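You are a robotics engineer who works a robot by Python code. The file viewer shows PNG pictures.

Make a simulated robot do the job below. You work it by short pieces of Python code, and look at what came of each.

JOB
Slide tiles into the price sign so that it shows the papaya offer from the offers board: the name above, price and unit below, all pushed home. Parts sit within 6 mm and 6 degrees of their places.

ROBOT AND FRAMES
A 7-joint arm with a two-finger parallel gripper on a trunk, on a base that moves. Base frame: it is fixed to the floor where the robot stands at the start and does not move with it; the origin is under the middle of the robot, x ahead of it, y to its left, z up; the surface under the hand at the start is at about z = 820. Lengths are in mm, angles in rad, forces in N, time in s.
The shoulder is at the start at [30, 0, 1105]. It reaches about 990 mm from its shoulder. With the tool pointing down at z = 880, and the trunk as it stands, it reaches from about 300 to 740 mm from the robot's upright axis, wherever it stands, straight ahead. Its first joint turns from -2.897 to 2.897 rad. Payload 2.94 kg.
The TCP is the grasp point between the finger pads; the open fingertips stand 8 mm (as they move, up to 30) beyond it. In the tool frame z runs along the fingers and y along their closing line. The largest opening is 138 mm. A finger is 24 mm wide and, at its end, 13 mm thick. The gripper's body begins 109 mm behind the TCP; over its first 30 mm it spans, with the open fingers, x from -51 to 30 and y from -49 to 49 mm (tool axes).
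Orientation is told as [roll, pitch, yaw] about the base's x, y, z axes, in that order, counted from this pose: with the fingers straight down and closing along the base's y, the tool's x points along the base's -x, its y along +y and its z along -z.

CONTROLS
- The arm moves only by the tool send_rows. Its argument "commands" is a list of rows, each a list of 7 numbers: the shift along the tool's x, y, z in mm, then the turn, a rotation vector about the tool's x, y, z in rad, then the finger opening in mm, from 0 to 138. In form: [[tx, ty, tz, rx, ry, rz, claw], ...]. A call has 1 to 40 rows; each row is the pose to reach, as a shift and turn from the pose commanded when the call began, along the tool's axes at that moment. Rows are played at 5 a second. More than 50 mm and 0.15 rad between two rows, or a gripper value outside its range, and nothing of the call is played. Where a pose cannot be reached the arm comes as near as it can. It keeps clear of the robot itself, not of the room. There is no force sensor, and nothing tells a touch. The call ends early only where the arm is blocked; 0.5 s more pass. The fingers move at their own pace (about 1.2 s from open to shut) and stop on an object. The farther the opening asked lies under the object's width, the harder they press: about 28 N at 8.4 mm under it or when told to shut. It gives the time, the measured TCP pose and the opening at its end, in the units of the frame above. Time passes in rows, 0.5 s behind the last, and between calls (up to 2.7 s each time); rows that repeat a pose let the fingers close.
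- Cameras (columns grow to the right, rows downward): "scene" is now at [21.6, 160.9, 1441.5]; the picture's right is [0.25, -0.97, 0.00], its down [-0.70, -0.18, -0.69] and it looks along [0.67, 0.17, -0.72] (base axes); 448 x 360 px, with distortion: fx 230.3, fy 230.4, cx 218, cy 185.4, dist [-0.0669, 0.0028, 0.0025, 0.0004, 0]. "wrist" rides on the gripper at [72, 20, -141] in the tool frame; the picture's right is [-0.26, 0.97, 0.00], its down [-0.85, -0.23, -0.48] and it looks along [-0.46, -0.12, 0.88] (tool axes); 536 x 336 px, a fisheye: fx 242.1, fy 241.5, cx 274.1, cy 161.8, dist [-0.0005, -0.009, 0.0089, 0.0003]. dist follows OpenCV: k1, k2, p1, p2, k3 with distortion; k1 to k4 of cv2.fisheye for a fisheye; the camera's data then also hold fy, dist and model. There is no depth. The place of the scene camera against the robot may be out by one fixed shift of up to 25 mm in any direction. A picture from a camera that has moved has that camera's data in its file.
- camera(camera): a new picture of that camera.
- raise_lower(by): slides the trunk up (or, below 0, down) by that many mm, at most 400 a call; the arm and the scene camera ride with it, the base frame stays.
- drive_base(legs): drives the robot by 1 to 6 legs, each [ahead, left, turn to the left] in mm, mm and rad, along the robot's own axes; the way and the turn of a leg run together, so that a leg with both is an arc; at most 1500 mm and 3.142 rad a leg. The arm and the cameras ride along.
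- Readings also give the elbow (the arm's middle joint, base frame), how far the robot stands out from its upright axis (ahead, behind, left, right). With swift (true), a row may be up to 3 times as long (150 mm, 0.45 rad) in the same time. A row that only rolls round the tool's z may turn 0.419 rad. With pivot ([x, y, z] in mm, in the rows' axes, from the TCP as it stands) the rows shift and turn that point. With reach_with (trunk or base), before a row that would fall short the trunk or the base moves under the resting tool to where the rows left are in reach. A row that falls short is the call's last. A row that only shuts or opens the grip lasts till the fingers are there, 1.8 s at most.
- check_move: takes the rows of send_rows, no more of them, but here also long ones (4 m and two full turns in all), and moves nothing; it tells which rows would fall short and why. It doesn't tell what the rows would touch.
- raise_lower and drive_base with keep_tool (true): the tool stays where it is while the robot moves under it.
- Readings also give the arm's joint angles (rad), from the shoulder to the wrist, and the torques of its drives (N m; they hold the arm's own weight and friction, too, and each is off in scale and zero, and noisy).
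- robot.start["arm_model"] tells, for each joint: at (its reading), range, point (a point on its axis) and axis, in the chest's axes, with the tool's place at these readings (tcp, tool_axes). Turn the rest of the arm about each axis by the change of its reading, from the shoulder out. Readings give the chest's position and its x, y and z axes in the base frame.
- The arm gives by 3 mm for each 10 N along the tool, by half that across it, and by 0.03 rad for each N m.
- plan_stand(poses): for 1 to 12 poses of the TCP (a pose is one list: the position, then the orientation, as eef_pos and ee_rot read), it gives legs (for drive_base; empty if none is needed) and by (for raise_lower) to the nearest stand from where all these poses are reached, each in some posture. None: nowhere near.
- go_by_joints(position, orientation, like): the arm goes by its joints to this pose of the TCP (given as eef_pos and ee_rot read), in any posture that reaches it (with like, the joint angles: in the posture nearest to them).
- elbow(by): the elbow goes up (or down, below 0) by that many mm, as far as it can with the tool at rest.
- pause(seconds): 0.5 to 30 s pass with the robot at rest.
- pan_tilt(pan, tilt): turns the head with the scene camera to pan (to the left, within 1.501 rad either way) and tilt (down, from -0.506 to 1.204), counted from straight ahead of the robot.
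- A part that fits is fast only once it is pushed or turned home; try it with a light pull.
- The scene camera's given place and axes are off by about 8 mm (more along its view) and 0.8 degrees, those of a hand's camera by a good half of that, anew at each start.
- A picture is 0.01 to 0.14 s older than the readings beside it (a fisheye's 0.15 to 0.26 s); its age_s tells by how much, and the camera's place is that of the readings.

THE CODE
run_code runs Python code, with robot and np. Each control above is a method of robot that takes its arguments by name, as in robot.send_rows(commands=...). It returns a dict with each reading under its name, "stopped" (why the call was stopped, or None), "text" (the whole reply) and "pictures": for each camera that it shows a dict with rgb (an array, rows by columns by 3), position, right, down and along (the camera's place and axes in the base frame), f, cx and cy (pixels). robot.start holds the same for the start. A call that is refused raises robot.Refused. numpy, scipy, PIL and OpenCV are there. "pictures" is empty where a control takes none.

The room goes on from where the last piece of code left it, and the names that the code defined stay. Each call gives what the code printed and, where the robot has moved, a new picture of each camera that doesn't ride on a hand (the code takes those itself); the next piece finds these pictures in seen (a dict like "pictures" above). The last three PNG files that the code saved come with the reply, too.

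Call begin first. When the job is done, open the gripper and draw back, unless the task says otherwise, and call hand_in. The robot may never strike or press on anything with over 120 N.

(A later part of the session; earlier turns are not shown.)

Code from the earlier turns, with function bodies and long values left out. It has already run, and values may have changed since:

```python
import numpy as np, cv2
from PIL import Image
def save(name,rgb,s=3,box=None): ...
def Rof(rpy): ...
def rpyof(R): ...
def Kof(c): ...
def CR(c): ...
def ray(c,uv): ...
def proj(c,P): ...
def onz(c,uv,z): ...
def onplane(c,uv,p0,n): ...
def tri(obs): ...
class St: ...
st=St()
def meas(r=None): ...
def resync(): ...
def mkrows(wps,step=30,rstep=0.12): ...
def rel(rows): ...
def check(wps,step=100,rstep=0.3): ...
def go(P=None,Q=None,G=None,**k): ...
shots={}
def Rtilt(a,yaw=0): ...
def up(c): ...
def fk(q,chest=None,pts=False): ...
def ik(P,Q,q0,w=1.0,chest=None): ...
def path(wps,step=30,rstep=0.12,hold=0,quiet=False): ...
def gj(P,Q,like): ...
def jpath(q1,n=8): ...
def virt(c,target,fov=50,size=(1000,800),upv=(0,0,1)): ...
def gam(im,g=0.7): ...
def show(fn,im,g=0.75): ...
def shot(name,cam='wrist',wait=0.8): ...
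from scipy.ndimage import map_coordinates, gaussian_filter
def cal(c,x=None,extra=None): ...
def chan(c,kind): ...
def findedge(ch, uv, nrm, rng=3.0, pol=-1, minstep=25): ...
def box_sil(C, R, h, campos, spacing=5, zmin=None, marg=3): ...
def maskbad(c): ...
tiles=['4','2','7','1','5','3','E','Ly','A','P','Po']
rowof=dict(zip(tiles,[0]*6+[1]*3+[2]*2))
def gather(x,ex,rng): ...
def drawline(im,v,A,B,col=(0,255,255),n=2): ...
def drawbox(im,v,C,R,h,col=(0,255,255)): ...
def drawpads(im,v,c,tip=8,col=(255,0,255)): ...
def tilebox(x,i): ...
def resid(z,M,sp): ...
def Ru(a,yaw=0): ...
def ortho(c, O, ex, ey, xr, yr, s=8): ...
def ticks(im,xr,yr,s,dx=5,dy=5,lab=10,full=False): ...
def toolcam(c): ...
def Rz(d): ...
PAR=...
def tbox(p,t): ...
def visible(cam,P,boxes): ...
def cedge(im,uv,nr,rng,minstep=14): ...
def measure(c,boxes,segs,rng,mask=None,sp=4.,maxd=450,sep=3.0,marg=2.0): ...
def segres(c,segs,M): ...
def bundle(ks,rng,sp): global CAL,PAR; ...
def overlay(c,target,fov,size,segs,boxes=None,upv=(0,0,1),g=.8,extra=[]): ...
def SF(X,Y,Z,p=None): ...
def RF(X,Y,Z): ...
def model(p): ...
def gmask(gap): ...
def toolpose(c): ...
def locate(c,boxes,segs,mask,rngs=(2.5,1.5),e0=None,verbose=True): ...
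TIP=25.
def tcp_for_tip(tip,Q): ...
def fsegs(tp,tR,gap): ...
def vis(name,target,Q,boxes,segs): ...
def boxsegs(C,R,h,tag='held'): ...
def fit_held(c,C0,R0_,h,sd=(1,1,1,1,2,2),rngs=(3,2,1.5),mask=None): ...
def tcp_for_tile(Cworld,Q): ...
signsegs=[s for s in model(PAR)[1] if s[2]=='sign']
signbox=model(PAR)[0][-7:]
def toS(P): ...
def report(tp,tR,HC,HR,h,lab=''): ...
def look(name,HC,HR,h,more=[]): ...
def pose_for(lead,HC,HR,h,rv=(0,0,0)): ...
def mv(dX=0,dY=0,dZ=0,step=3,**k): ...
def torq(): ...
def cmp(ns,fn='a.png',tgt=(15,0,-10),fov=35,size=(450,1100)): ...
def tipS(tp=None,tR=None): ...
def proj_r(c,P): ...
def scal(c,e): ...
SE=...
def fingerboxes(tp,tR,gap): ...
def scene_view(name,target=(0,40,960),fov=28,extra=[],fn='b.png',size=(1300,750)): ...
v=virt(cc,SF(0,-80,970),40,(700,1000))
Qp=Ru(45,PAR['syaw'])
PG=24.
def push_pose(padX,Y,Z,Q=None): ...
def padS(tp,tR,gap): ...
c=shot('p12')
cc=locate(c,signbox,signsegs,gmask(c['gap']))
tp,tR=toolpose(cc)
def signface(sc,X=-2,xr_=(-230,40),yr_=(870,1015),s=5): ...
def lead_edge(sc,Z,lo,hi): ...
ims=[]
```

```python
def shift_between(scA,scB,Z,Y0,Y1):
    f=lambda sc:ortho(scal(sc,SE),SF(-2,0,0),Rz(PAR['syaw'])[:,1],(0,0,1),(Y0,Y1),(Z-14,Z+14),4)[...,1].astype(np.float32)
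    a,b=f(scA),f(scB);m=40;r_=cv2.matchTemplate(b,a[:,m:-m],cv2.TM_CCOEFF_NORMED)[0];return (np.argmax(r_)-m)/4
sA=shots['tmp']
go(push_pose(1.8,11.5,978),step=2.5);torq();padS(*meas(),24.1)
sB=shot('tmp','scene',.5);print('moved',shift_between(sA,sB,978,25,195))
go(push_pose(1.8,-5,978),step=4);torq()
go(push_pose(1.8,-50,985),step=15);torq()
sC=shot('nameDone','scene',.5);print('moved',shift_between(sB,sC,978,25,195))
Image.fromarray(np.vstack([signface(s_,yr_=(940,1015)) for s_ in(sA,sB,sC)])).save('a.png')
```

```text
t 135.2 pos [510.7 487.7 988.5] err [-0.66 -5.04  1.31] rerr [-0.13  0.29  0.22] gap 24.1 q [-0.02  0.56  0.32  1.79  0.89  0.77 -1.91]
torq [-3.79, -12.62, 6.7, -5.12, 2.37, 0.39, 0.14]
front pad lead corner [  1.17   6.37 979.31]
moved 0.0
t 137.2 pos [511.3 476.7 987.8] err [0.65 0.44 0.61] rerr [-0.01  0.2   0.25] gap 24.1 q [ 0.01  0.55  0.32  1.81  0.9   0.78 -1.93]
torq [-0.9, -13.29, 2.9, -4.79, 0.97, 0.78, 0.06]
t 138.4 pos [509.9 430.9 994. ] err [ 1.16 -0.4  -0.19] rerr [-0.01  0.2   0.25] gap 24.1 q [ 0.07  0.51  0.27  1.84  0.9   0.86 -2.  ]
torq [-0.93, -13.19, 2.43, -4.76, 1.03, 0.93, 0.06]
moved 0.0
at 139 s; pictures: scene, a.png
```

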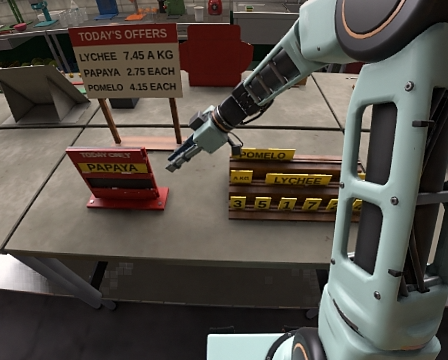

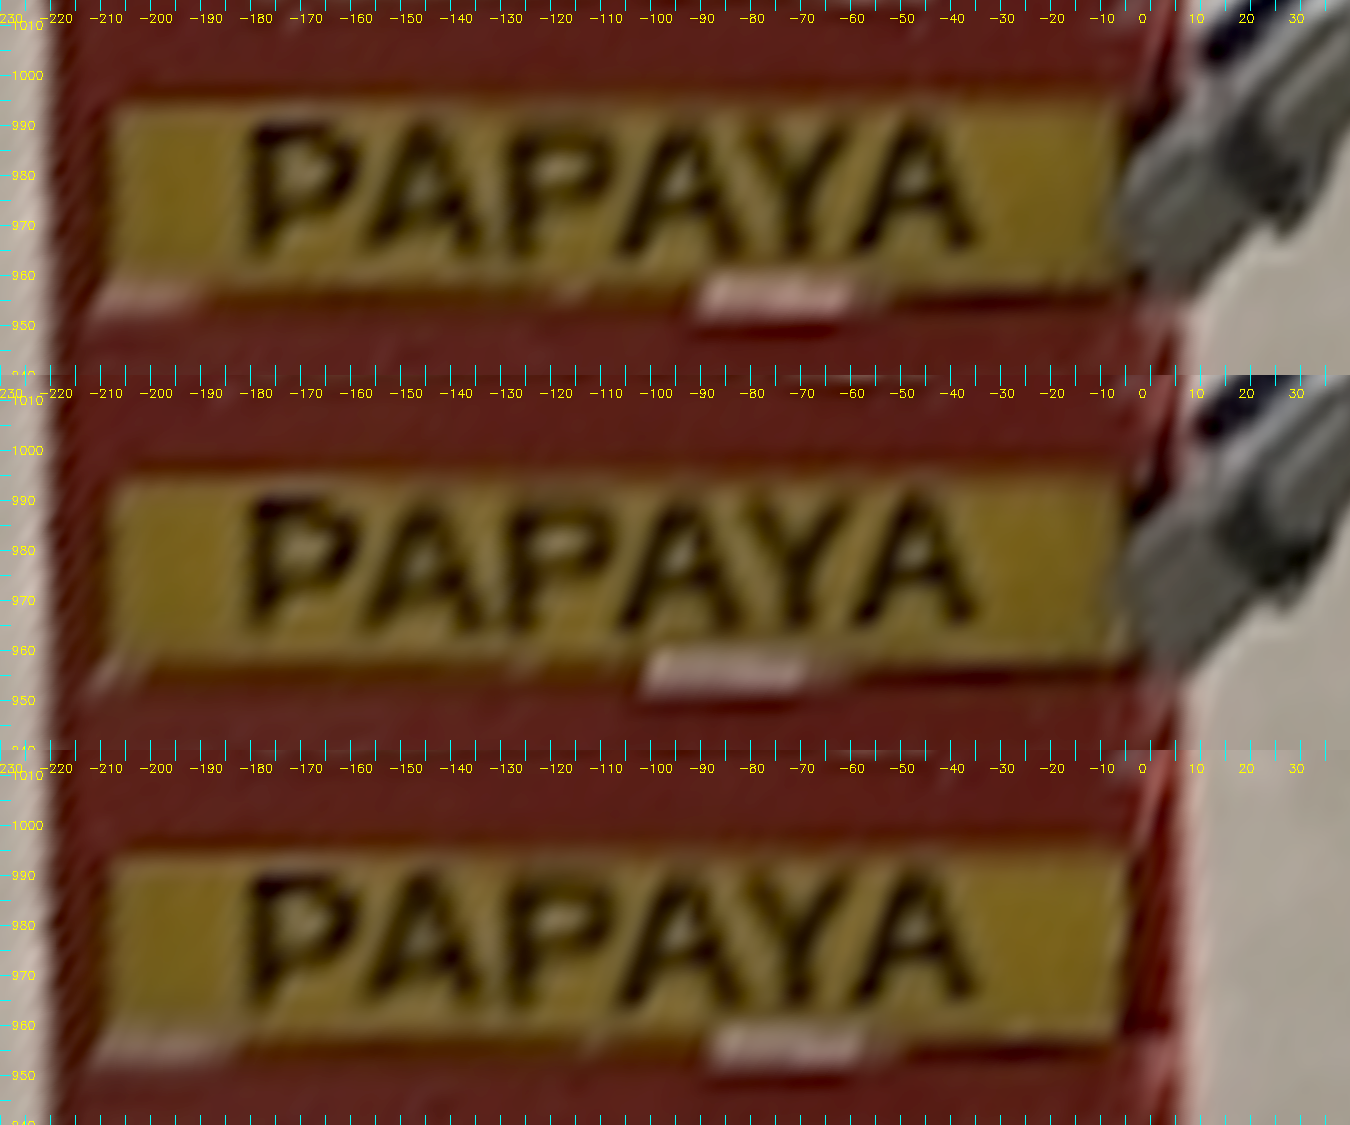

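```python
gone=['P']
def rackmodel():
    bx,sg=model(PAR);nt=len(tiles)
    # boxes: 9 rack + tiles + 7 sign ; segs in order rack, tiles(8 each), sign
    b=bx[:9]+[bx[9+i] for i,t in enumerate(tiles) if t not in gone]
    rs=[s for s in sg if s[2]=='rack'];ts=[s for s in sg if s[2]=='tile']
    assert len(ts)==8*nt
    return b,rs+[s for i,s in enumerate(ts) if tiles[i//8] not in gone]
Qd=Ru(25,PAR['ryaw'])
def grasp_pose(t,p=12,h=20,Q=None):
    Q=Qd if Q is None else Q
    C,R,hh=tbox(PAR,t);R=Rz(PAR['ryaw'])
    corner=C+R@np.array([0,-hh[1]+p,hh[2]-h])
    return corner-Q@np.array([-12,0,TIP])
GP=grasp_pose('2');print(GP)
path([([490,380,1040],Ru(35,-2),20.),([GP[0],GP[1],1020],Qd,None)])
go(GP+[0,0,45],step=20)
bx,sg=rackmodel()
cc,tp,tR=vis('d1',GP+[0,0,45],Qd,bx,sg)
Image.fromarray(overlay(cc,GP+[0,0,-20],50,(900,1000),sg+fsegs(tp,tR,cc['gap']),bx)).save('a.png')
```

```text
[446.36 -77.1  887.97]
t 143.1 pos [ 445.8  -77.8 1021.6] err [-0.56 -0.7   1.6 ] rerr [-0.02 -0.16  0.23] gap 19.9 q [ 0.62  0.56 -0.14  1.48  0.4   1.42 -2.41]
t 144.4 pos [446.9 -76.4 933.2] err [0.54 0.7  0.23] rerr [ 0.03 -0.16  0.17] gap 19.9 q [ 0.64  0.67 -0.11  1.57  0.42  1.24 -2.48]
locate n 381 med 0.22059542162269827 e [ 0.02  0.11 -0.03 -1.34 -0.45  1.64]
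vis err [0.55 0.12 0.23] [-0.17 -0.09  0.32] | cam-read [-0.54 -0.61  1.73] [-0.18 -0.13  0.21] | read [0.44 0.6  0.73]
at 145 s; pictures: scene, a.png
```

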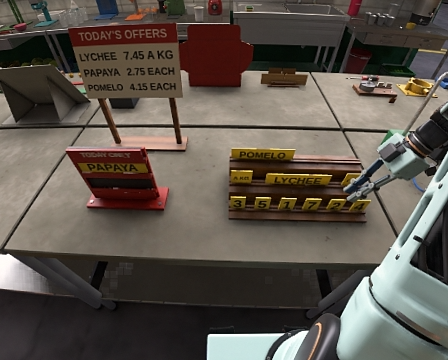

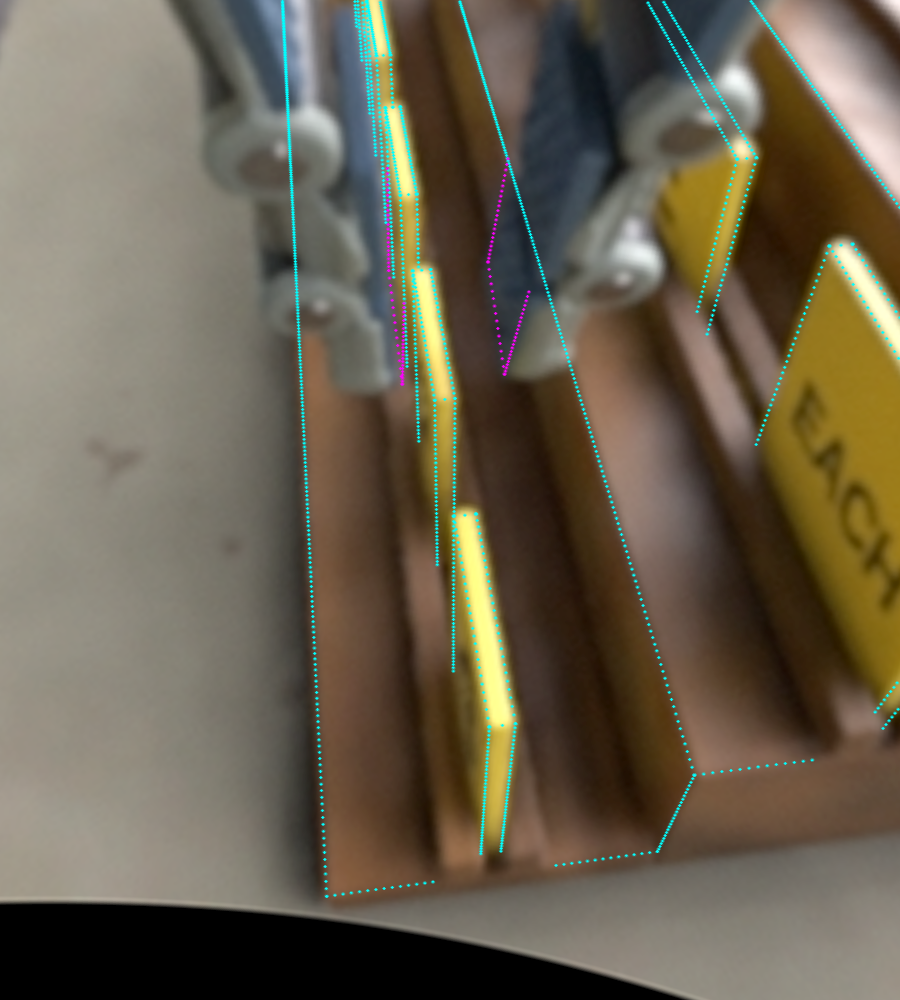

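```python
def rackface(sc,row,Yc,fn=None,w=110):
    xr_=(-Yc-w,-Yc+w);yr_=(825+40*row,935+40*row)
    im=ticks(gam(ortho(scal(sc,SE),RF((row+.5)*PAR['rd']-2,0,0),-Rz(PAR['ryaw'])[:,1],(0,0,1),xr_,yr_,5),.75),xr_,yr_,5)
    if fn: Image.fromarray(im).save(fn)
    return im
go(GP+[-.3,0,0],step=8)
cc,tp,tR=vis('d2',GP,Qd,bx,sg)
Image.fromarray(overlay(cc,GP+[0,0,-10],50,(900,1000),sg+fsegs(tp,tR,cc['gap']),bx)).save('a.png')
im=rackface(shot('tmp','scene',0),0,-45,'b.png')
```

```text
t 146.8 pos [447.  -77.3 888.9] err [ 0.94 -0.2   0.93] rerr [-0.08 -0.1   0.19] gap 19.9 q [ 0.65  0.74 -0.09  1.58  0.43  1.15 -2.51]
locate n 308 med 0.3709948209680046 e [-0.09  0.09  0.   -1.46  0.26 -0.25]
vis err [ 0.28 -0.83  0.88] [-0.02 -0.09  0.31] | cam-read [-0.94 -0.61  0.43] [-0.13 -0.11  0.25] | read [ 0.64 -0.    1.23]
at 148 s; pictures: scene, a.png, b.png
```

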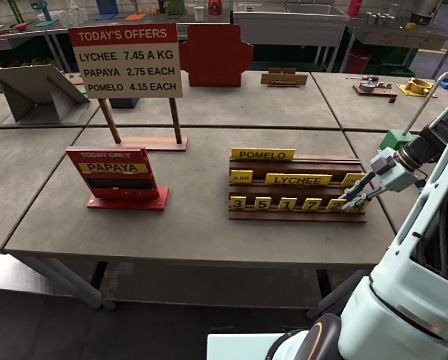

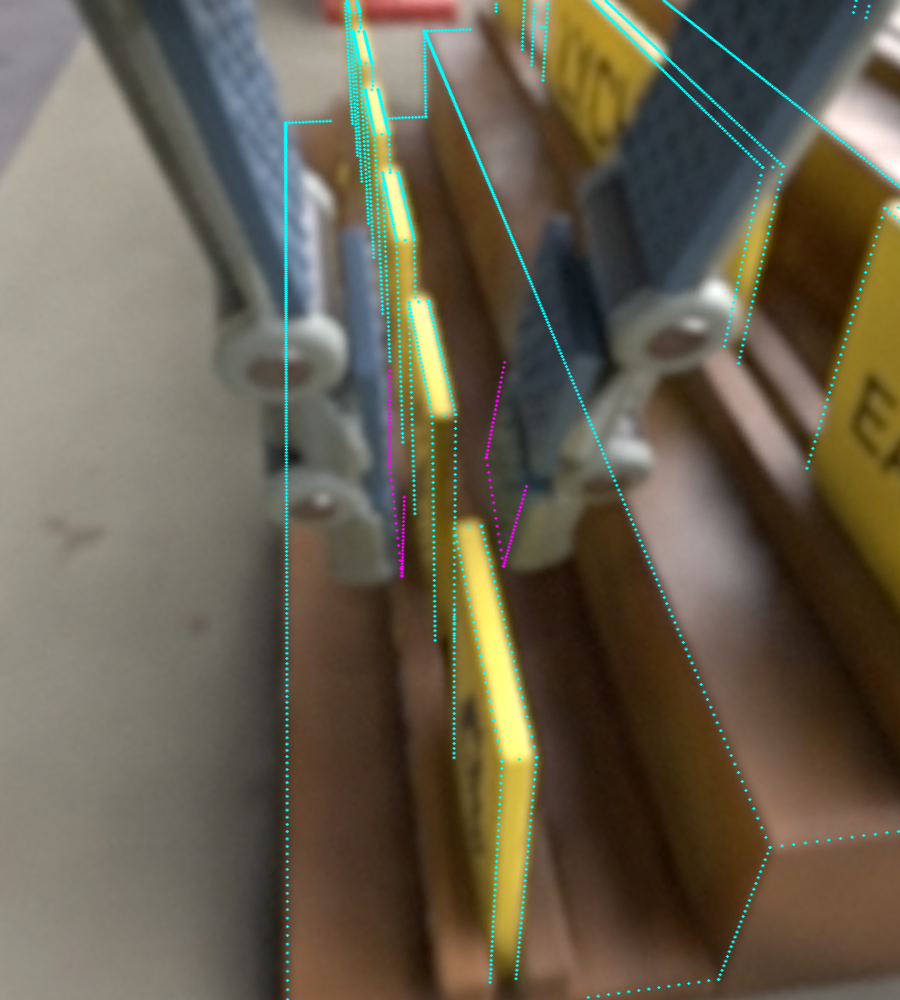

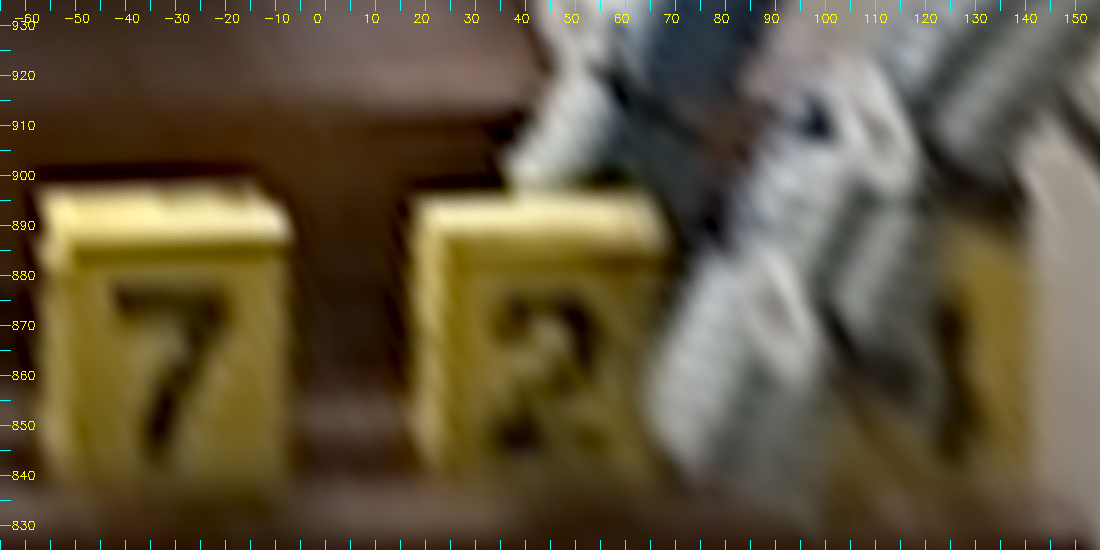

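```python
go(st.p+[0,1,-.8]);go(G=11.);go(G=0.,hold=2)
cc,tp,tR=vis('d3',GP,Qd,bx,sg)
hD=np.array([2.0,22.3,29.8])
Cw,Rw,_=tbox(PAR,'2');Rw=Rz(PAR['ryaw'])
HC=tR.T@(Cw-tp);print(HC);HC[1]=0;HR=Qd.T@Rw
go(st.p+[0,0,18],step=5);go(st.p+[0,0,60],step=15);gone.append('2')
c=shot('d4');print(c['gap'])
HC1,HR1=fit_held(c,HC,HR,hD)
def heldview(c,HC,HR,h,Q): return overlay(toolcam(c),HC,30,(500,900),boxsegs(HC,HR,h),[(HC,HR,h)],upv=Q.T@[0,0,1])
Image.fromarray(np.hstack([heldview(shots['d3'],HC,HR,hD,Qd),heldview(c,HC,HR,hD,Qd),heldview(c,HC1,HR1,hD,Qd)])).save('a.png')
```

```text
t 148.1 pos [446.3 -77.1 887. ] err [ 0.24 -1.   -0.17] rerr [-0.08 -0.1   0.19] gap 19.9 q [ 0.65  0.74 -0.09  1.59  0.43  1.15 -2.51]
t 148.7 pos [446.4 -77.  887.1] err [ 0.34 -0.9  -0.07] rerr [-0.08 -0.1   0.19] gap 10.8 q [ 0.65  0.74 -0.09  1.59  0.43  1.15 -2.51]
t 149.9 pos [446.4 -77.  887.1] err [ 0.34 -0.9  -0.07] rerr [-0.08 -0.1   0.19] gap 4.1 q [ 0.65  0.74 -0.09  1.59  0.43  1.15 -2.51]
locate n 288 med 0.3217000839778488 e [-0.29  0.05  0.02 -0.53 -0.02  0.88]
vis err [ 0.33  0.43 -0.48] [ 0.21 -0.12  0.23] | cam-read [-0.37 -0.63 -0.59] [-0.08 -0.08  0.24] | read [ 0.04  0.1  -0.97]
[-16.33   0.25  37.81]
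t 152.0 pos [446.9 -76.7 905.5] err [ 0.84 -0.6   0.33] rerr [-0.08 -0.1   0.19] gap 4.1 q [ 0.63  0.71 -0.12  1.58  0.44  1.19 -2.51]
t 153.3 pos [446.6 -77.3 964.7] err [ 0.54 -1.2  -0.47] rerr [-0.08 -0.1   0.19] gap 4.1 q [ 0.63  0.62 -0.12  1.54  0.41  1.3  -2.45]
4.1
held n 4 med 0.06926796939339108 e [ 0.    0.01 -0.01 -0.04  0.02  0.  ] sd [1.   0.93 0.95 0.55 1.94 2.  ]
at 154 s; pictures: scene, a.png
```

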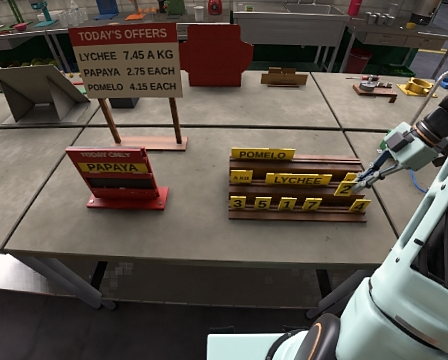

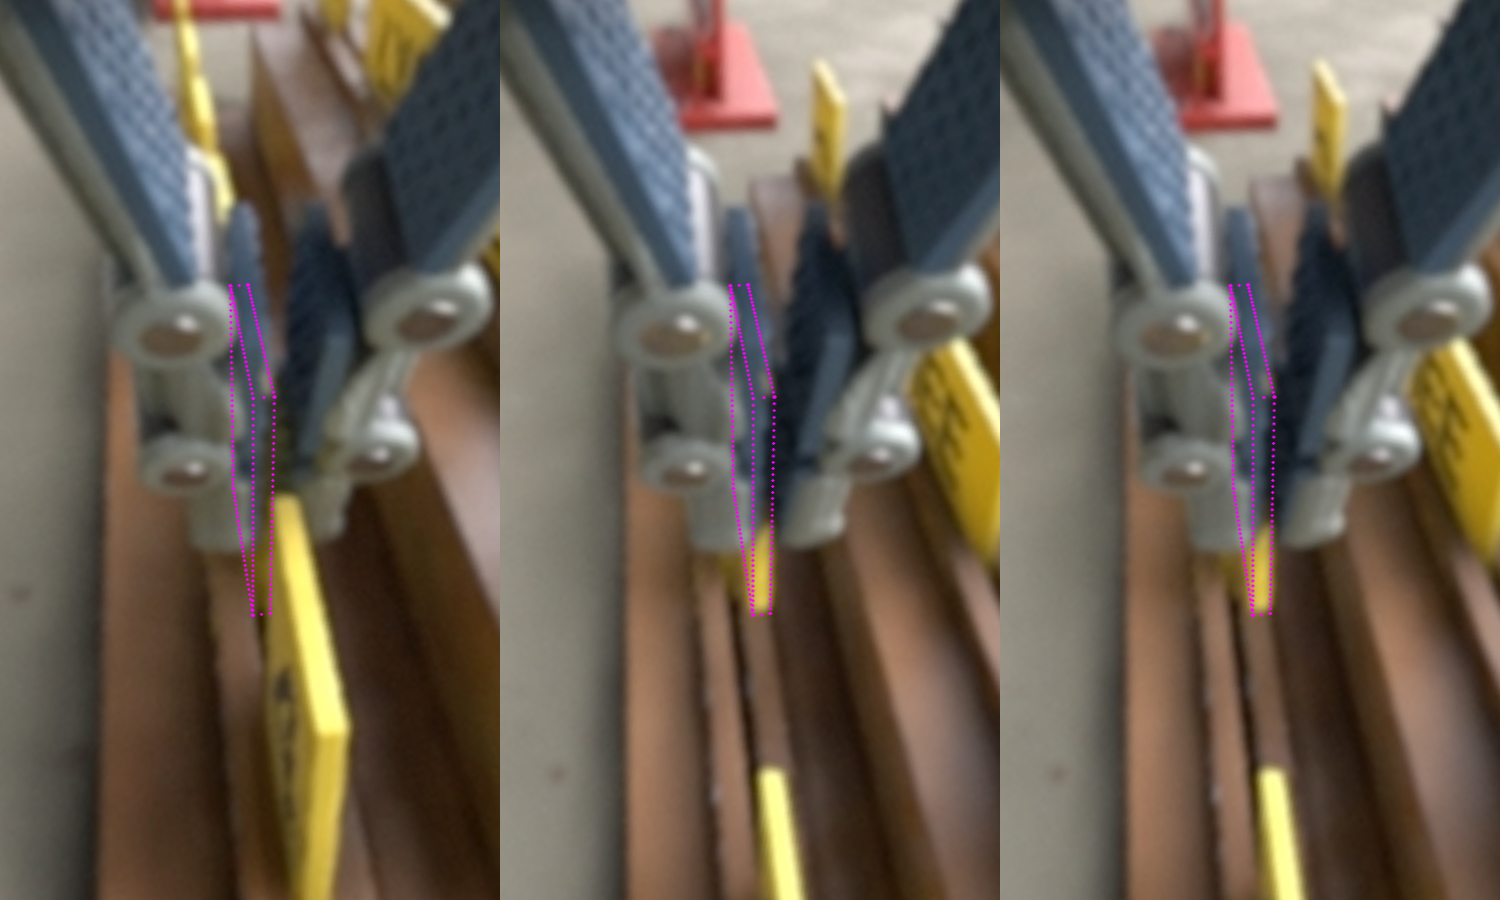

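```python
ZL=912.0
def scene_held(name,tp,tR,HC,HR,h,fn='b.png'):
    sc=shot(name,'scene',0);c=scal(sc,SE);held=(tp+tR@HC,tR@HR,h)
    xr_=(-90,90);yr_=(860,970);s=7
    im=gam(ortho(c,SF(-2,0,0),-Rz(PAR['syaw'])[:,1],(0,0,1),xr_,yr_,s),.75);im=ticks(im,xr_,yr_,s)
    P=[toS(held[0]+held[1]@(h*np.array([-1,a,b]))) for a,b in((-1,-1),(1,-1),(1,1),(-1,1))]
    pts=np.array([[(-p_[1]-xr_[0])*s,(yr_[1]-p_[2])*s] for p_ in P]);cv2.polylines(im,[np.round(pts).astype(np.int32)],True,(255,0,255),1)
    if fn: Image.fromarray(im).save(fn)
    return im
def to_mouth(HC,HR,h,lead=-20):
    P_,Q_=pose_for((.3,-50,ZL),HC,HR,h)
    path([([st.p[0],st.p[1],1030],None,None),([P_[0],P_[1]-20,1030],Q_,None),(P_,None,None)],step=25)
    P_,Q_=pose_for((.3,lead,ZL),HC,HR,h);go(P_,Q_,step=8)
to_mouth(HC,HR,hD)
cc,tp,tR,o=look('d5',HC,HR,hD);tipS(tp,tR)
held=(tp+tR@HC,tR@HR,hD)
Image.fromarray(overlay(cc,SF(0,0,900),35,(700,1000),signsegs+boxsegs(*held),signbox+[held])).save('a.png')
im=scene_held('sc20',tp,tR,HC,HR,hD)
```

```text
t 159.7 pos [494.5 405.1 941.7] err [0.4  0.12 2.33] rerr [-0.02 -0.05  0.25] gap 4.1 q [-0.1   0.5   0.2   1.85  0.49  0.72 -1.62]
t 161.0 pos [496.2 435.2 940.1] err [0.82 0.25 0.73] rerr [-0.02 -0.05  0.25] gap 4.1 q [-0.16  0.52  0.21  1.81  0.47  0.71 -1.55]
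locate n 22 med 0.18040752373708985 e [ 0.04 -0.14  0.02 -0.68 -1.55  1.2 ]
read lead centre XYZ [  1.01 -19.92 912.81] rot [-0.02 -0.05  0.25] tail [  1.21 -64.52 912.83]
cam  lead centre XYZ [ -0.83 -21.38 913.65] rot [0.   0.04 0.31] tail [ -0.58 -65.98 913.64]
vis  lead centre XYZ [  0.13 -21.65 911.43] rot [-0.06 -0.01  0.19] tail [  0.28 -66.25 911.48]
tip upper/lead corner [  0.23 -53.28 921.25] lower corner [  0.31 -75.04 911.13]
at 162 s; pictures: scene, a.png, b.png
```

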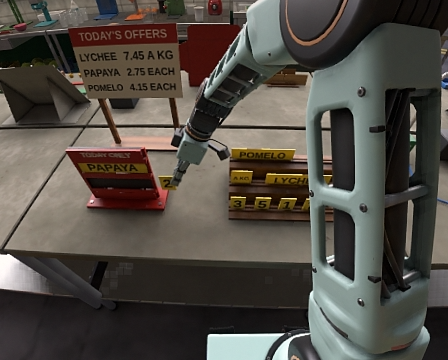

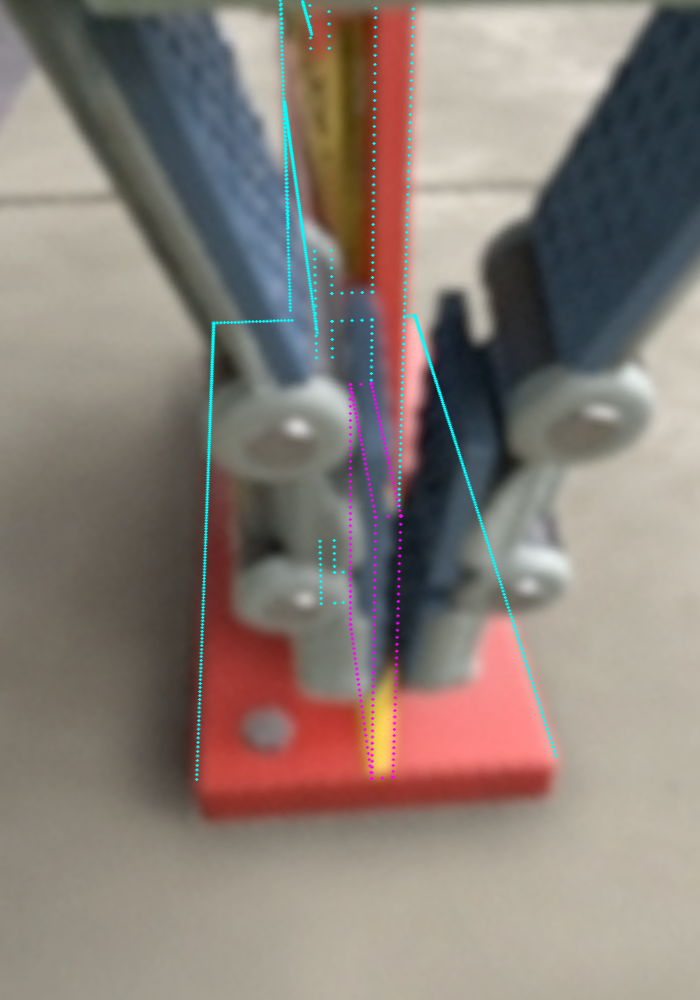

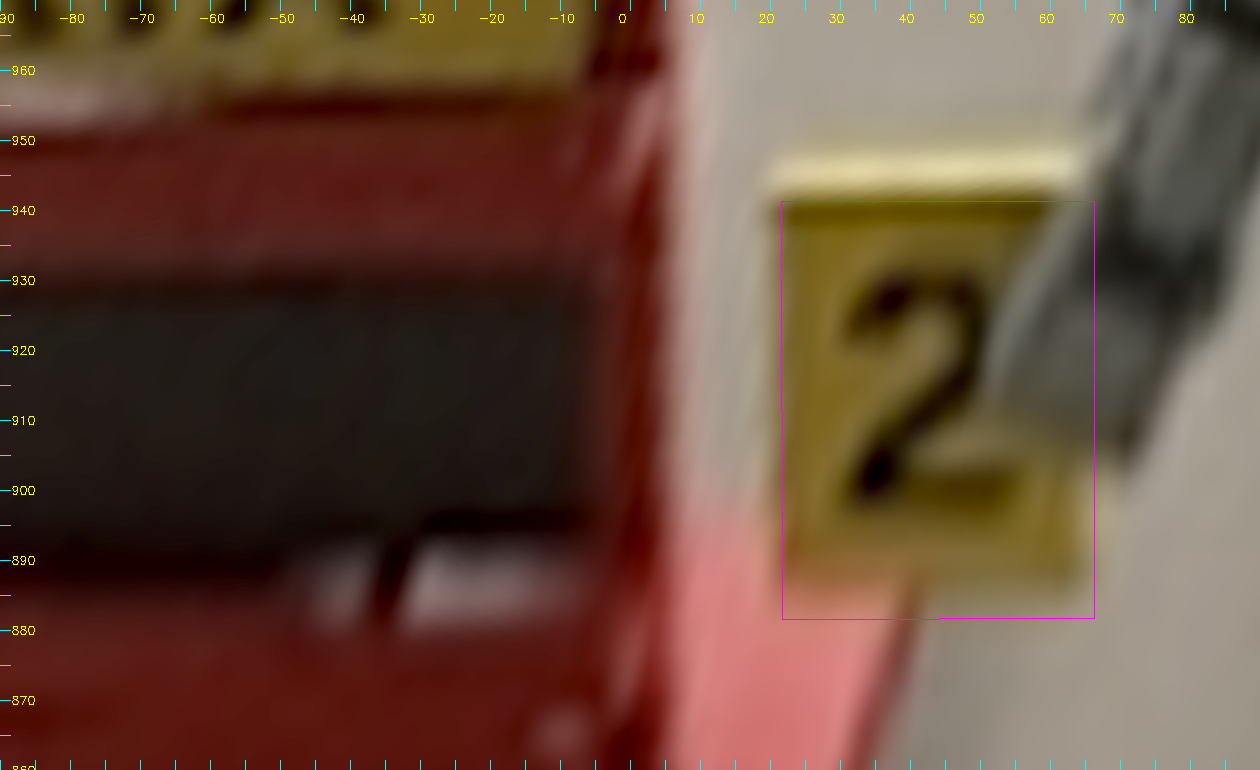

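```python
mv(0,14,-1.4,step=4);torq()
cc,tp,tR,o=look('d6',HC,HR,hD)
im1=scene_held('sc21',tp,tR,HC,HR,hD,None)
mv(0,7,0,step=2);torq();mv(0,6,0,step=2);torq()
cc,tp,tR,o=look('d7',HC,HR,hD);tipS(tp,tR)
im2=scene_held('sc22',tp,tR,HC,HR,hD,None)
Image.fromarray(np.vstack([im1,im2])).save('b.png')
```

```text
t 163.0 pos [496.7 447.9 938.8] err [ 0.72 -1.04  0.83] rerr [-0.02 -0.05  0.25] gap 4.1 q [-0.18  0.54  0.21  1.79  0.47  0.7  -1.52]
torq [-0.46, -13.71, 2.39, -4.53, 0.76, -0.13, -0.05]
locate n 30 med 0.13239228371509731 e [ 0.03 -0.03  0.04  0.29 -0.65  0.92]
read lead centre XYZ [  0.86  -7.02 911.41] rot [-0.02 -0.05  0.25] tail [  1.06 -51.62 911.43]
cam  lead centre XYZ [  0.43  -6.37 911.17] rot [0.04 0.03 0.23] tail [  0.61 -50.97 911.14]
vis  lead centre XYZ [  0.22  -6.02 910.04] rot [0.01 0.05 0.18] tail [  0.36 -50.62 910.03]
t 164.9 pos [495.8 455.4 938.4] err [-0.47 -0.54  0.43] rerr [-0.08  0.    0.28] gap 4.1 q [-0.22  0.54  0.18  1.78  0.48  0.71 -1.52]
torq [-0.17, -13.92, 1.83, -4.56, 0.75, -0.14, -0.07]
t 165.7 pos [497.5 462.4 938. ] err [0.97 0.47 0.03] rerr [ 0.04 -0.05  0.2 ] gap 4.1 q [-0.24  0.55  0.18  1.77  0.48  0.71 -1.5 ]
torq [-0.47, -13.95, 1.65, -4.78, 0.65, 0.02, -0.05]
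locate n 36 med 0.173890601270088 e [ 0.03 -0.03  0.06  0.67 -2.16  1.36]
read lead centre XYZ [  0.81   7.22 910.57] rot [ 0.04 -0.05  0.2 ] tail [  0.96 -37.38 910.54]
cam  lead centre XYZ [  1.44   7.45 911.2 ] rot [ 0.07 -0.02  0.2 ] tail [  1.6  -37.15 911.14]
vis  lead centre XYZ [  0.58   7.36 908.62] rot [0.04 0.02 0.14] tail [  0.69 -37.24 908.59]
tip upper/lead corner [  0.66 -24.28 918.38] lower corner [  0.71 -46.03 908.22]
at 167 s; pictures: scene, b.png
```

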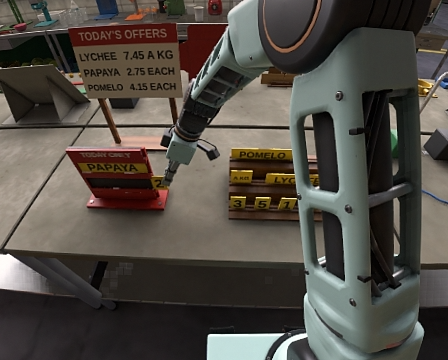

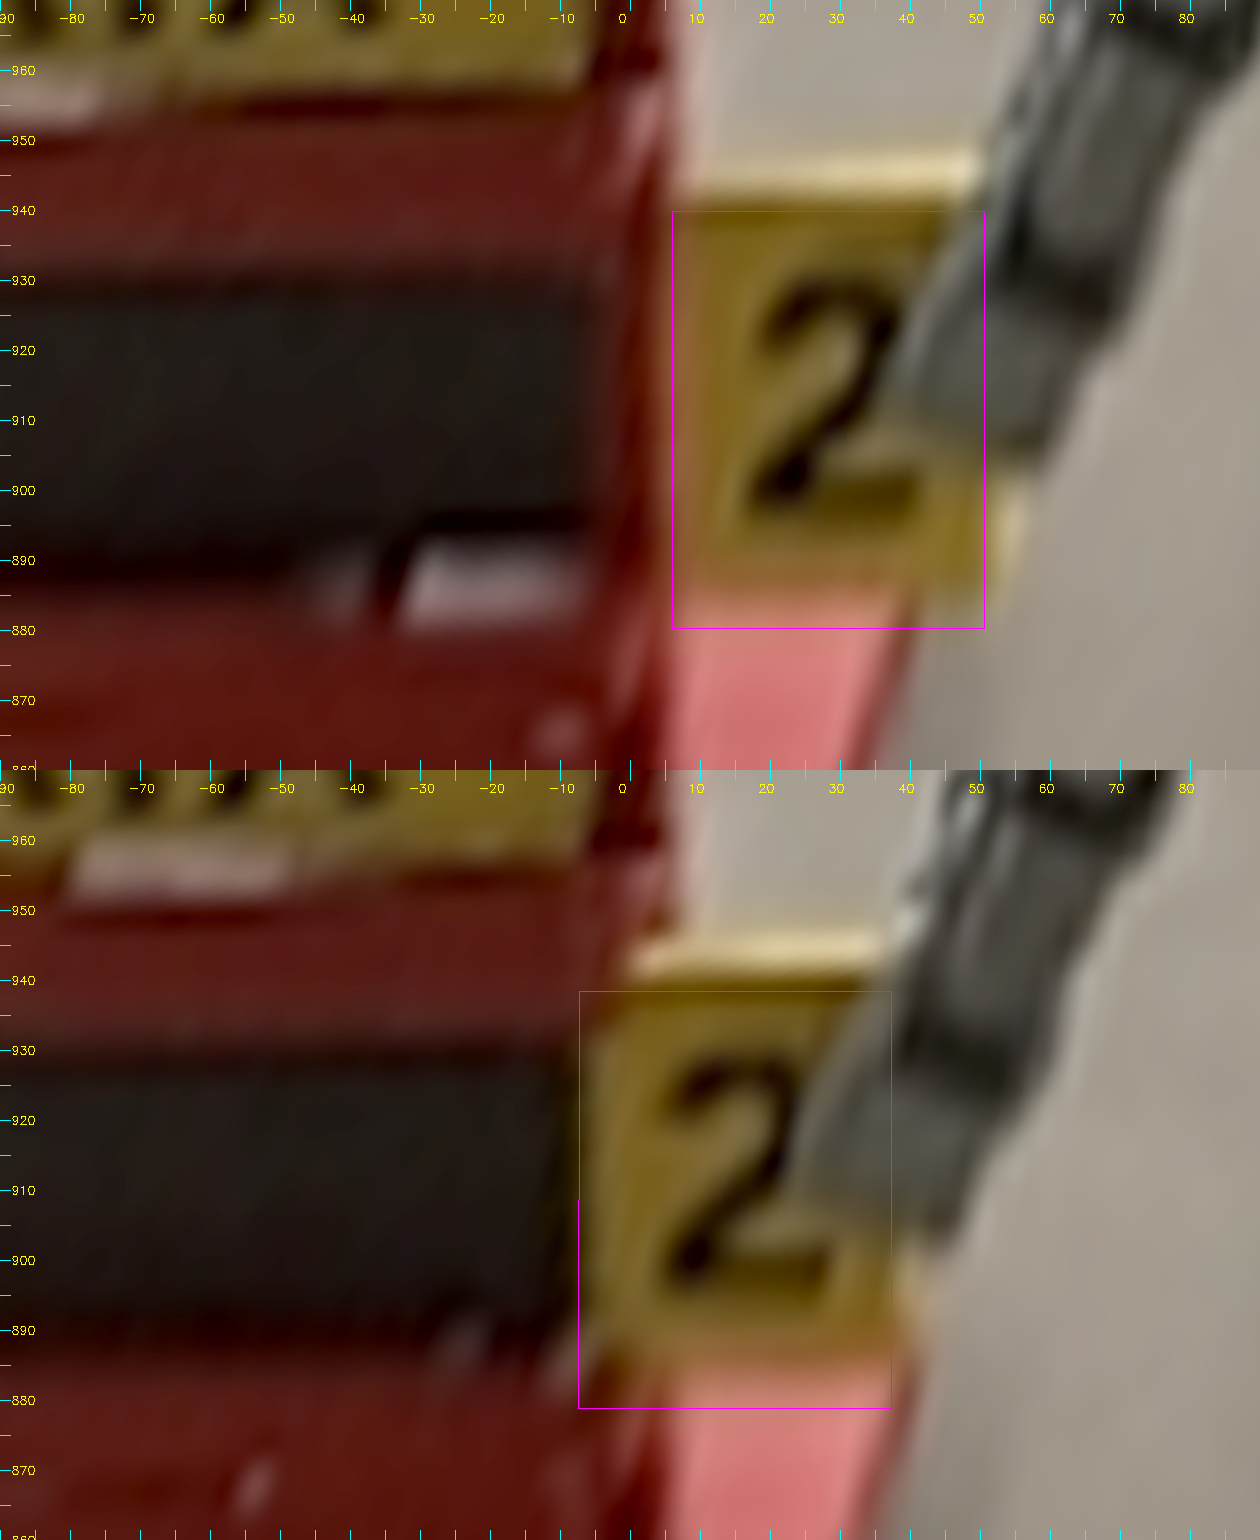

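```python
mv(-.3,12,.4,step=3);torq();mv(0,10.5,0,step=3);torq()
cc,tp,tR,o=look('d8',HC,HR,hD);tipS(tp,tR);tipS()
im2=scene_held('sc23',*meas(),HC,HR,hD)
```

```text
t 167.8 pos [496.2 473.3 939.6] err [-0.54 -0.63  1.23] rerr [-0.02  0.    0.22] gap 4.1 q [-0.26  0.56  0.18  1.75  0.47  0.7  -1.48]
torq [-0.46, -13.99, 1.96, -4.72, 0.61, -0.02, -0.03]
t 168.9 pos [497.5 483.4 939. ] err [ 0.31 -1.02  0.63] rerr [-0.02  0.    0.22] gap 4.1 q [-0.28  0.56  0.17  1.73  0.46  0.71 -1.45]
torq [-0.7, -15.28, 2.01, -4.72, 0.82, -0.26, -0.04]
locate n 59 med 0.13563891990732874 e [ 0.02 -0.16  0.07 -0.17 -0.37  3.44]
read lead centre XYZ [  0.15  28.48 911.61] rot [-0.02 -0.    0.22] tail [  0.32 -16.12 911.63]
cam  lead centre XYZ [ -0.39  27.89 912.05] rot [-0.12  0.07  0.25] tail [ -0.2  -16.71 912.15]
vis  lead centre XYZ [  0.71  30.19 909.52] rot [-0.17  0.04  0.08] tail [  0.77 -14.41 909.65]
tip upper/lead corner [  0.76  -1.42 919.39] lower corner [  0.79 -23.2  909.31]
tip upper/lead corner [  0.27  -3.15 921.41] lower corner [  0.36 -24.91 911.27]
at 170 s; pictures: scene, b.png
```

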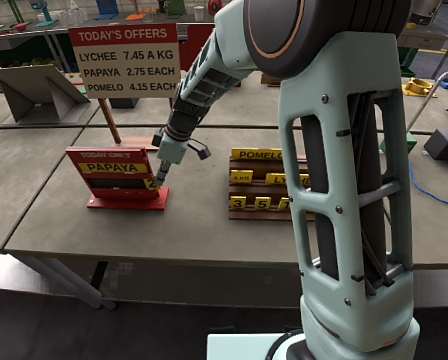

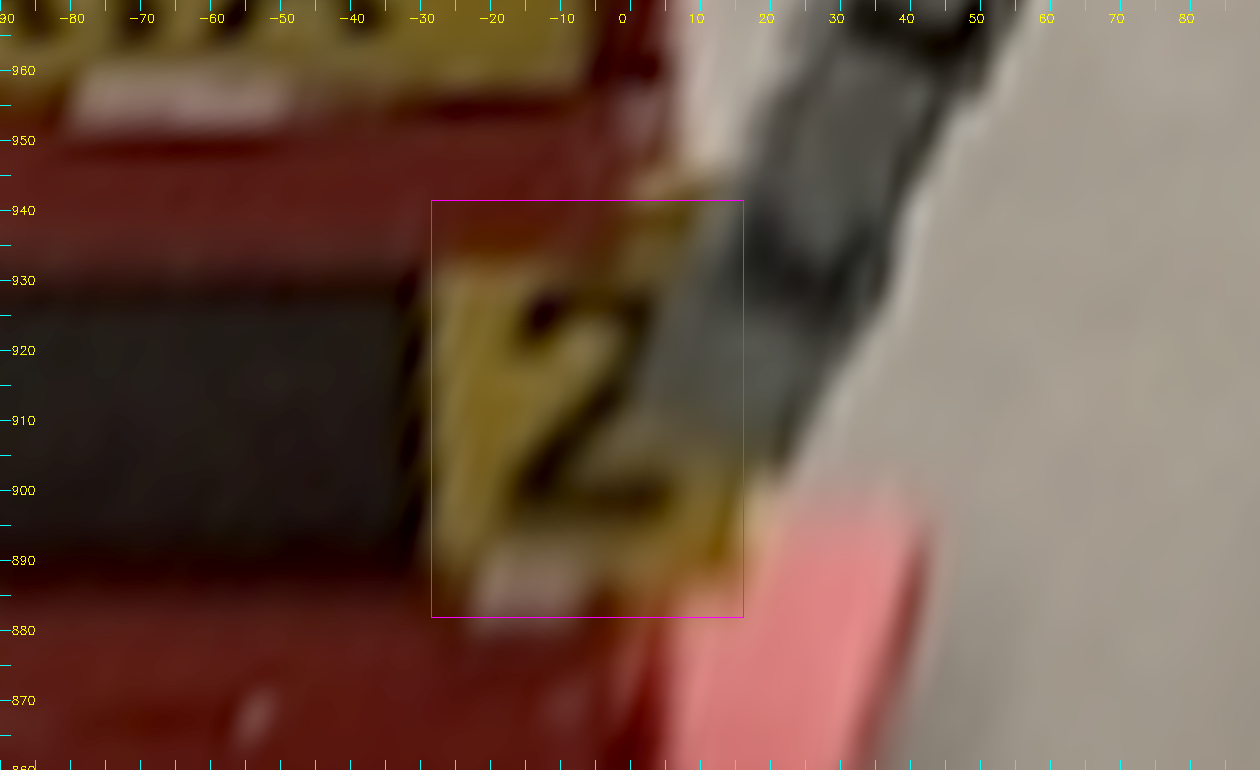

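```python
mv(0,1.5,0);torq()
go(G=10.,hold=1);go(G=24.)
mv(0,-30,0,step=8)
sc=shot('tmp','scene',.5);Image.fromarray(signface(sc)).save('b.png')
```

```text
t 170.2 pos [498.  485.4 938.7] err [ 0.75 -0.52  0.33] rerr [-0.02  0.    0.22] gap 4.1 q [-0.28  0.57  0.17  1.73  0.46  0.7  -1.45]
torq [-0.5, -14.47, 1.75, -4.88, 0.78, -0.12, -0.08]
t 170.8 pos [498.1 485.3 938.8] err [ 0.85 -0.62  0.43] rerr [0.04 0.05 0.24] gap 10.0 q [-0.28  0.57  0.17  1.73  0.47  0.7  -1.45]
t 171.4 pos [497.9 485.2 938.7] err [ 0.65 -0.72  0.33] rerr [0.04 0.05 0.24] gap 23.9 q [-0.28  0.57  0.17  1.73  0.47  0.7  -1.45]
t 172.6 pos [496.4 454.6 938.4] err [ 0.43 -1.35  0.03] rerr [ 0.04 -0.    0.28] gap 23.9 q [-0.21  0.54  0.19  1.78  0.48  0.71 -1.52]
at 173 s; pictures: scene, b.png
```

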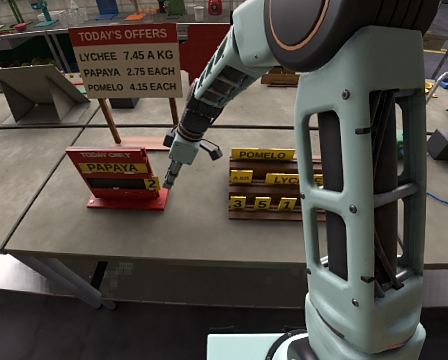

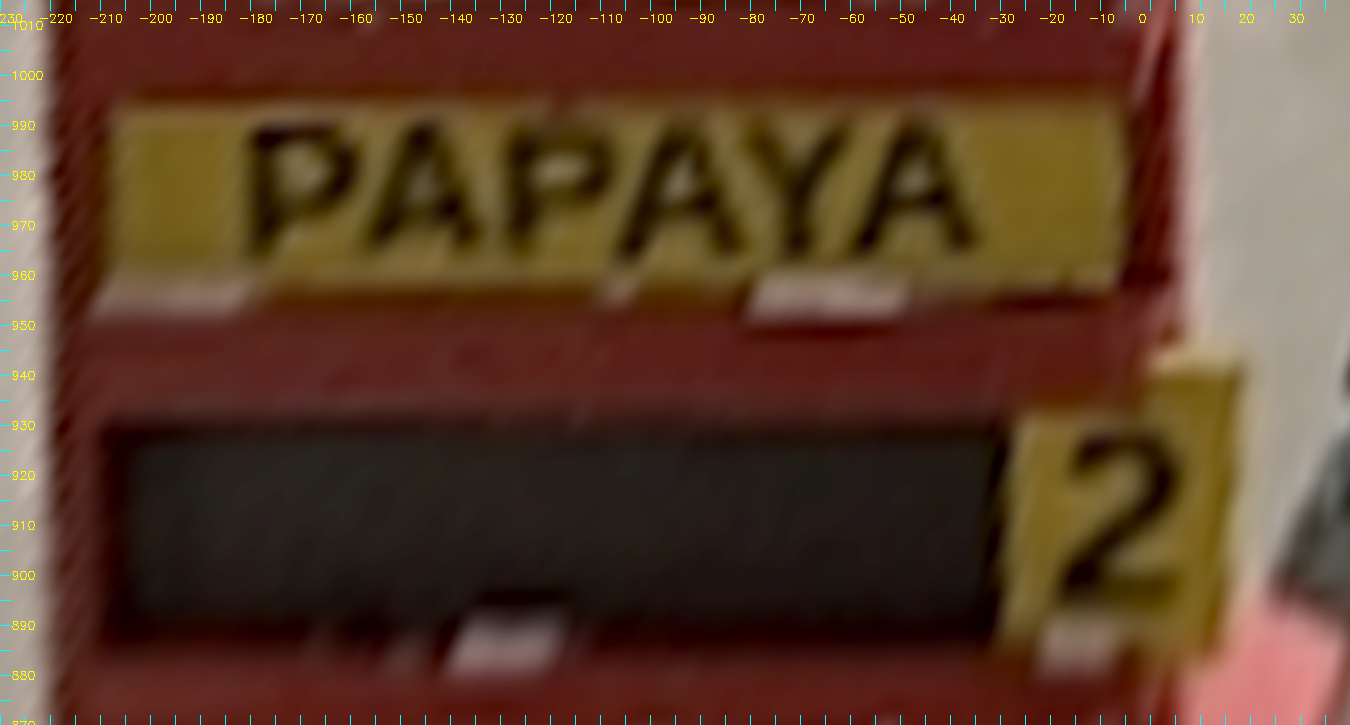

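```python
def push_in(Yend=7,Z=917,start=-27):
    go(push_pose(2.0,start,Z),Qp,PG,step=8)
    padS(*meas(),24.)
    go(push_pose(2.0,-4,Z),step=3);torq();padS(*meas(),24.)
    go(push_pose(1.7,Yend,Z),step=3);torq();padS(*meas(),24.)
    go(push_pose(1.7,-35,Z+3),step=8)
push_in()
sc=shot('tmp','scene',.5);Image.fromarray(signface(sc)).save('b.png')
```

```text
t 174.1 pos [510.2 455.3 927.7] err [0.28 1.03 1.51] rerr [-0.2  -0.11 -0.02] gap 23.9 q [ 0.17  0.68  0.47  1.85  0.84  0.65 -2.04]
front pad lead corner [  2.27 -25.99 918.39]
t 176.1 pos [509.  475.8 926.1] err [-1.9  -1.45 -0.09] rerr [-0.14  0.05  0.15] gap 23.9 q [ 0.12  0.7   0.48  1.83  0.84  0.62 -2.  ]
torq [-0.52, -14.32, 5.04, -3.8, 0.99, 0.63, -0.04]
front pad lead corner [  0.1   -5.58 916.85]
t 177.3 pos [510.6 487.2 926.4] err [-0.46 -1.05  0.21] rerr [-0.14 -0.08  0.14] gap 23.9 q [ 0.09  0.7   0.46  1.81  0.86  0.62 -1.99]
torq [-0.57, -13.78, 4.55, -4.07, 0.8, 0.72, 0.01]
front pad lead corner [  1.23   5.88 917.13]
t 179.0 pos [509.9 445.5 929.9] err [ 0.63 -0.79  0.71] rerr [-0.02  0.    0.22] gap 23.9 q [ 0.18  0.67  0.46  1.86  0.85  0.67 -2.04]
at 179 s; pictures: scene, b.png
```

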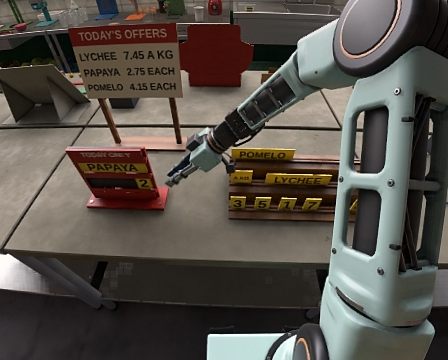

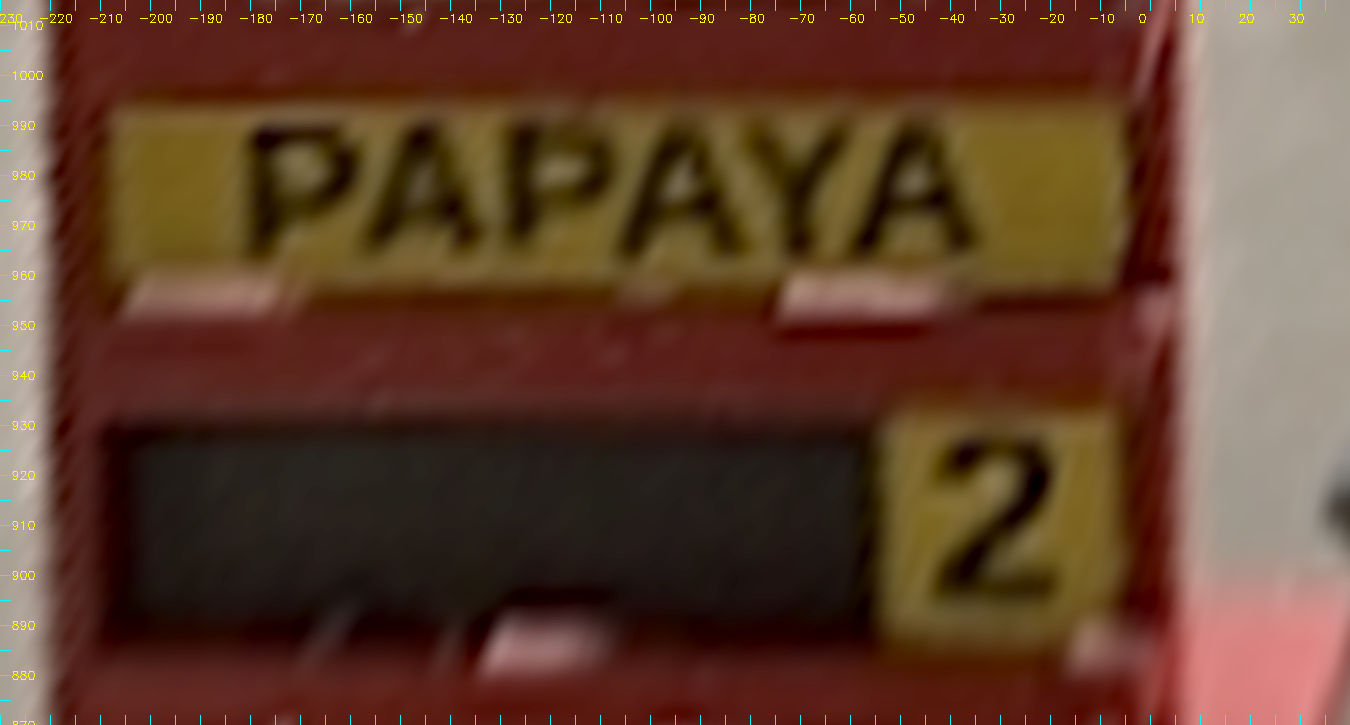

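```python
def approach(t,p=11.3,h=20):
    global GP,bx,sg
    GP=grasp_pose(t,p,h)
    path([([495,410,1035],Ru(35,-2),20.),([GP[0],GP[1],1035],Qd,None)])
    go(GP+[0,0,45],step=20)
    bx,sg=rackmodel()
    cc,tp,tR=vis(t+'a',GP+[0,0,45],Qd,bx,sg)
    assert np.abs(tp-GP-[0,0,45]).max()<3.5
    go(GP+[-.3,.5,-.5],step=8)
    cc,tp,tR=vis(t+'b',GP,Qd,bx,sg)
    Image.fromarray(overlay(cc,GP+[0,0,-10],50,(900,1000),sg+fsegs(tp,tR,cc['gap']),bx)).save('a.png')
    rackface(shot('tmp','scene',0),rowof[t],PAR['y'+t+'_'],'b.png')
approach('7')
```

```text
t 183.6 pos [ 450.    -2.9 1034.7] err [ 0.91 -0.21 -0.3 ] rerr [ 0.08 -0.31 -0.13] gap 20.0 q [ 0.62  0.42  0.02  1.65  0.37  1.33 -2.27]
t 185.3 pos [450.2  -2.6 931.5] err [ 1.11  0.09 -1.47] rerr [ 0.15 -0.21 -0.08] gap 20.0 q [ 0.63  0.56  0.04  1.75  0.39  1.1  -2.36]
locate n 381 med 0.21704441628549073 e [ 0.2   0.12 -0.11 -0.99 -1.81  0.8 ]
vis err [ 0.53 -0.68 -0.15] [-0.02 -0.18  0.02] | cam-read [0.4 0.2 2.3] [ 0.16 -0.22 -0.17] | read [ 1.21  0.09 -1.27]
t 187.8 pos [448.8  -3.4 887.9] err [ 0.01 -1.21  0.43] rerr [ 0.08 -0.31 -0.13] gap 20.0 q [ 0.64  0.64  0.05  1.77  0.4   1.01 -2.4 ]
locate n 244 med 0.2747588171460141 e [-0.1  -0.01 -0.18 -1.3  -0.73 -0.61]
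vis err [ 0.13 -0.66 -0.87] [ 0.14 -0.24  0.05] | cam-read [-0.92  0.42 -0.74] [ 0.08 -0.07 -0.04] | read [-0.29 -0.71  0.03]
at 189 s; pictures: scene, a.png, b.png
```

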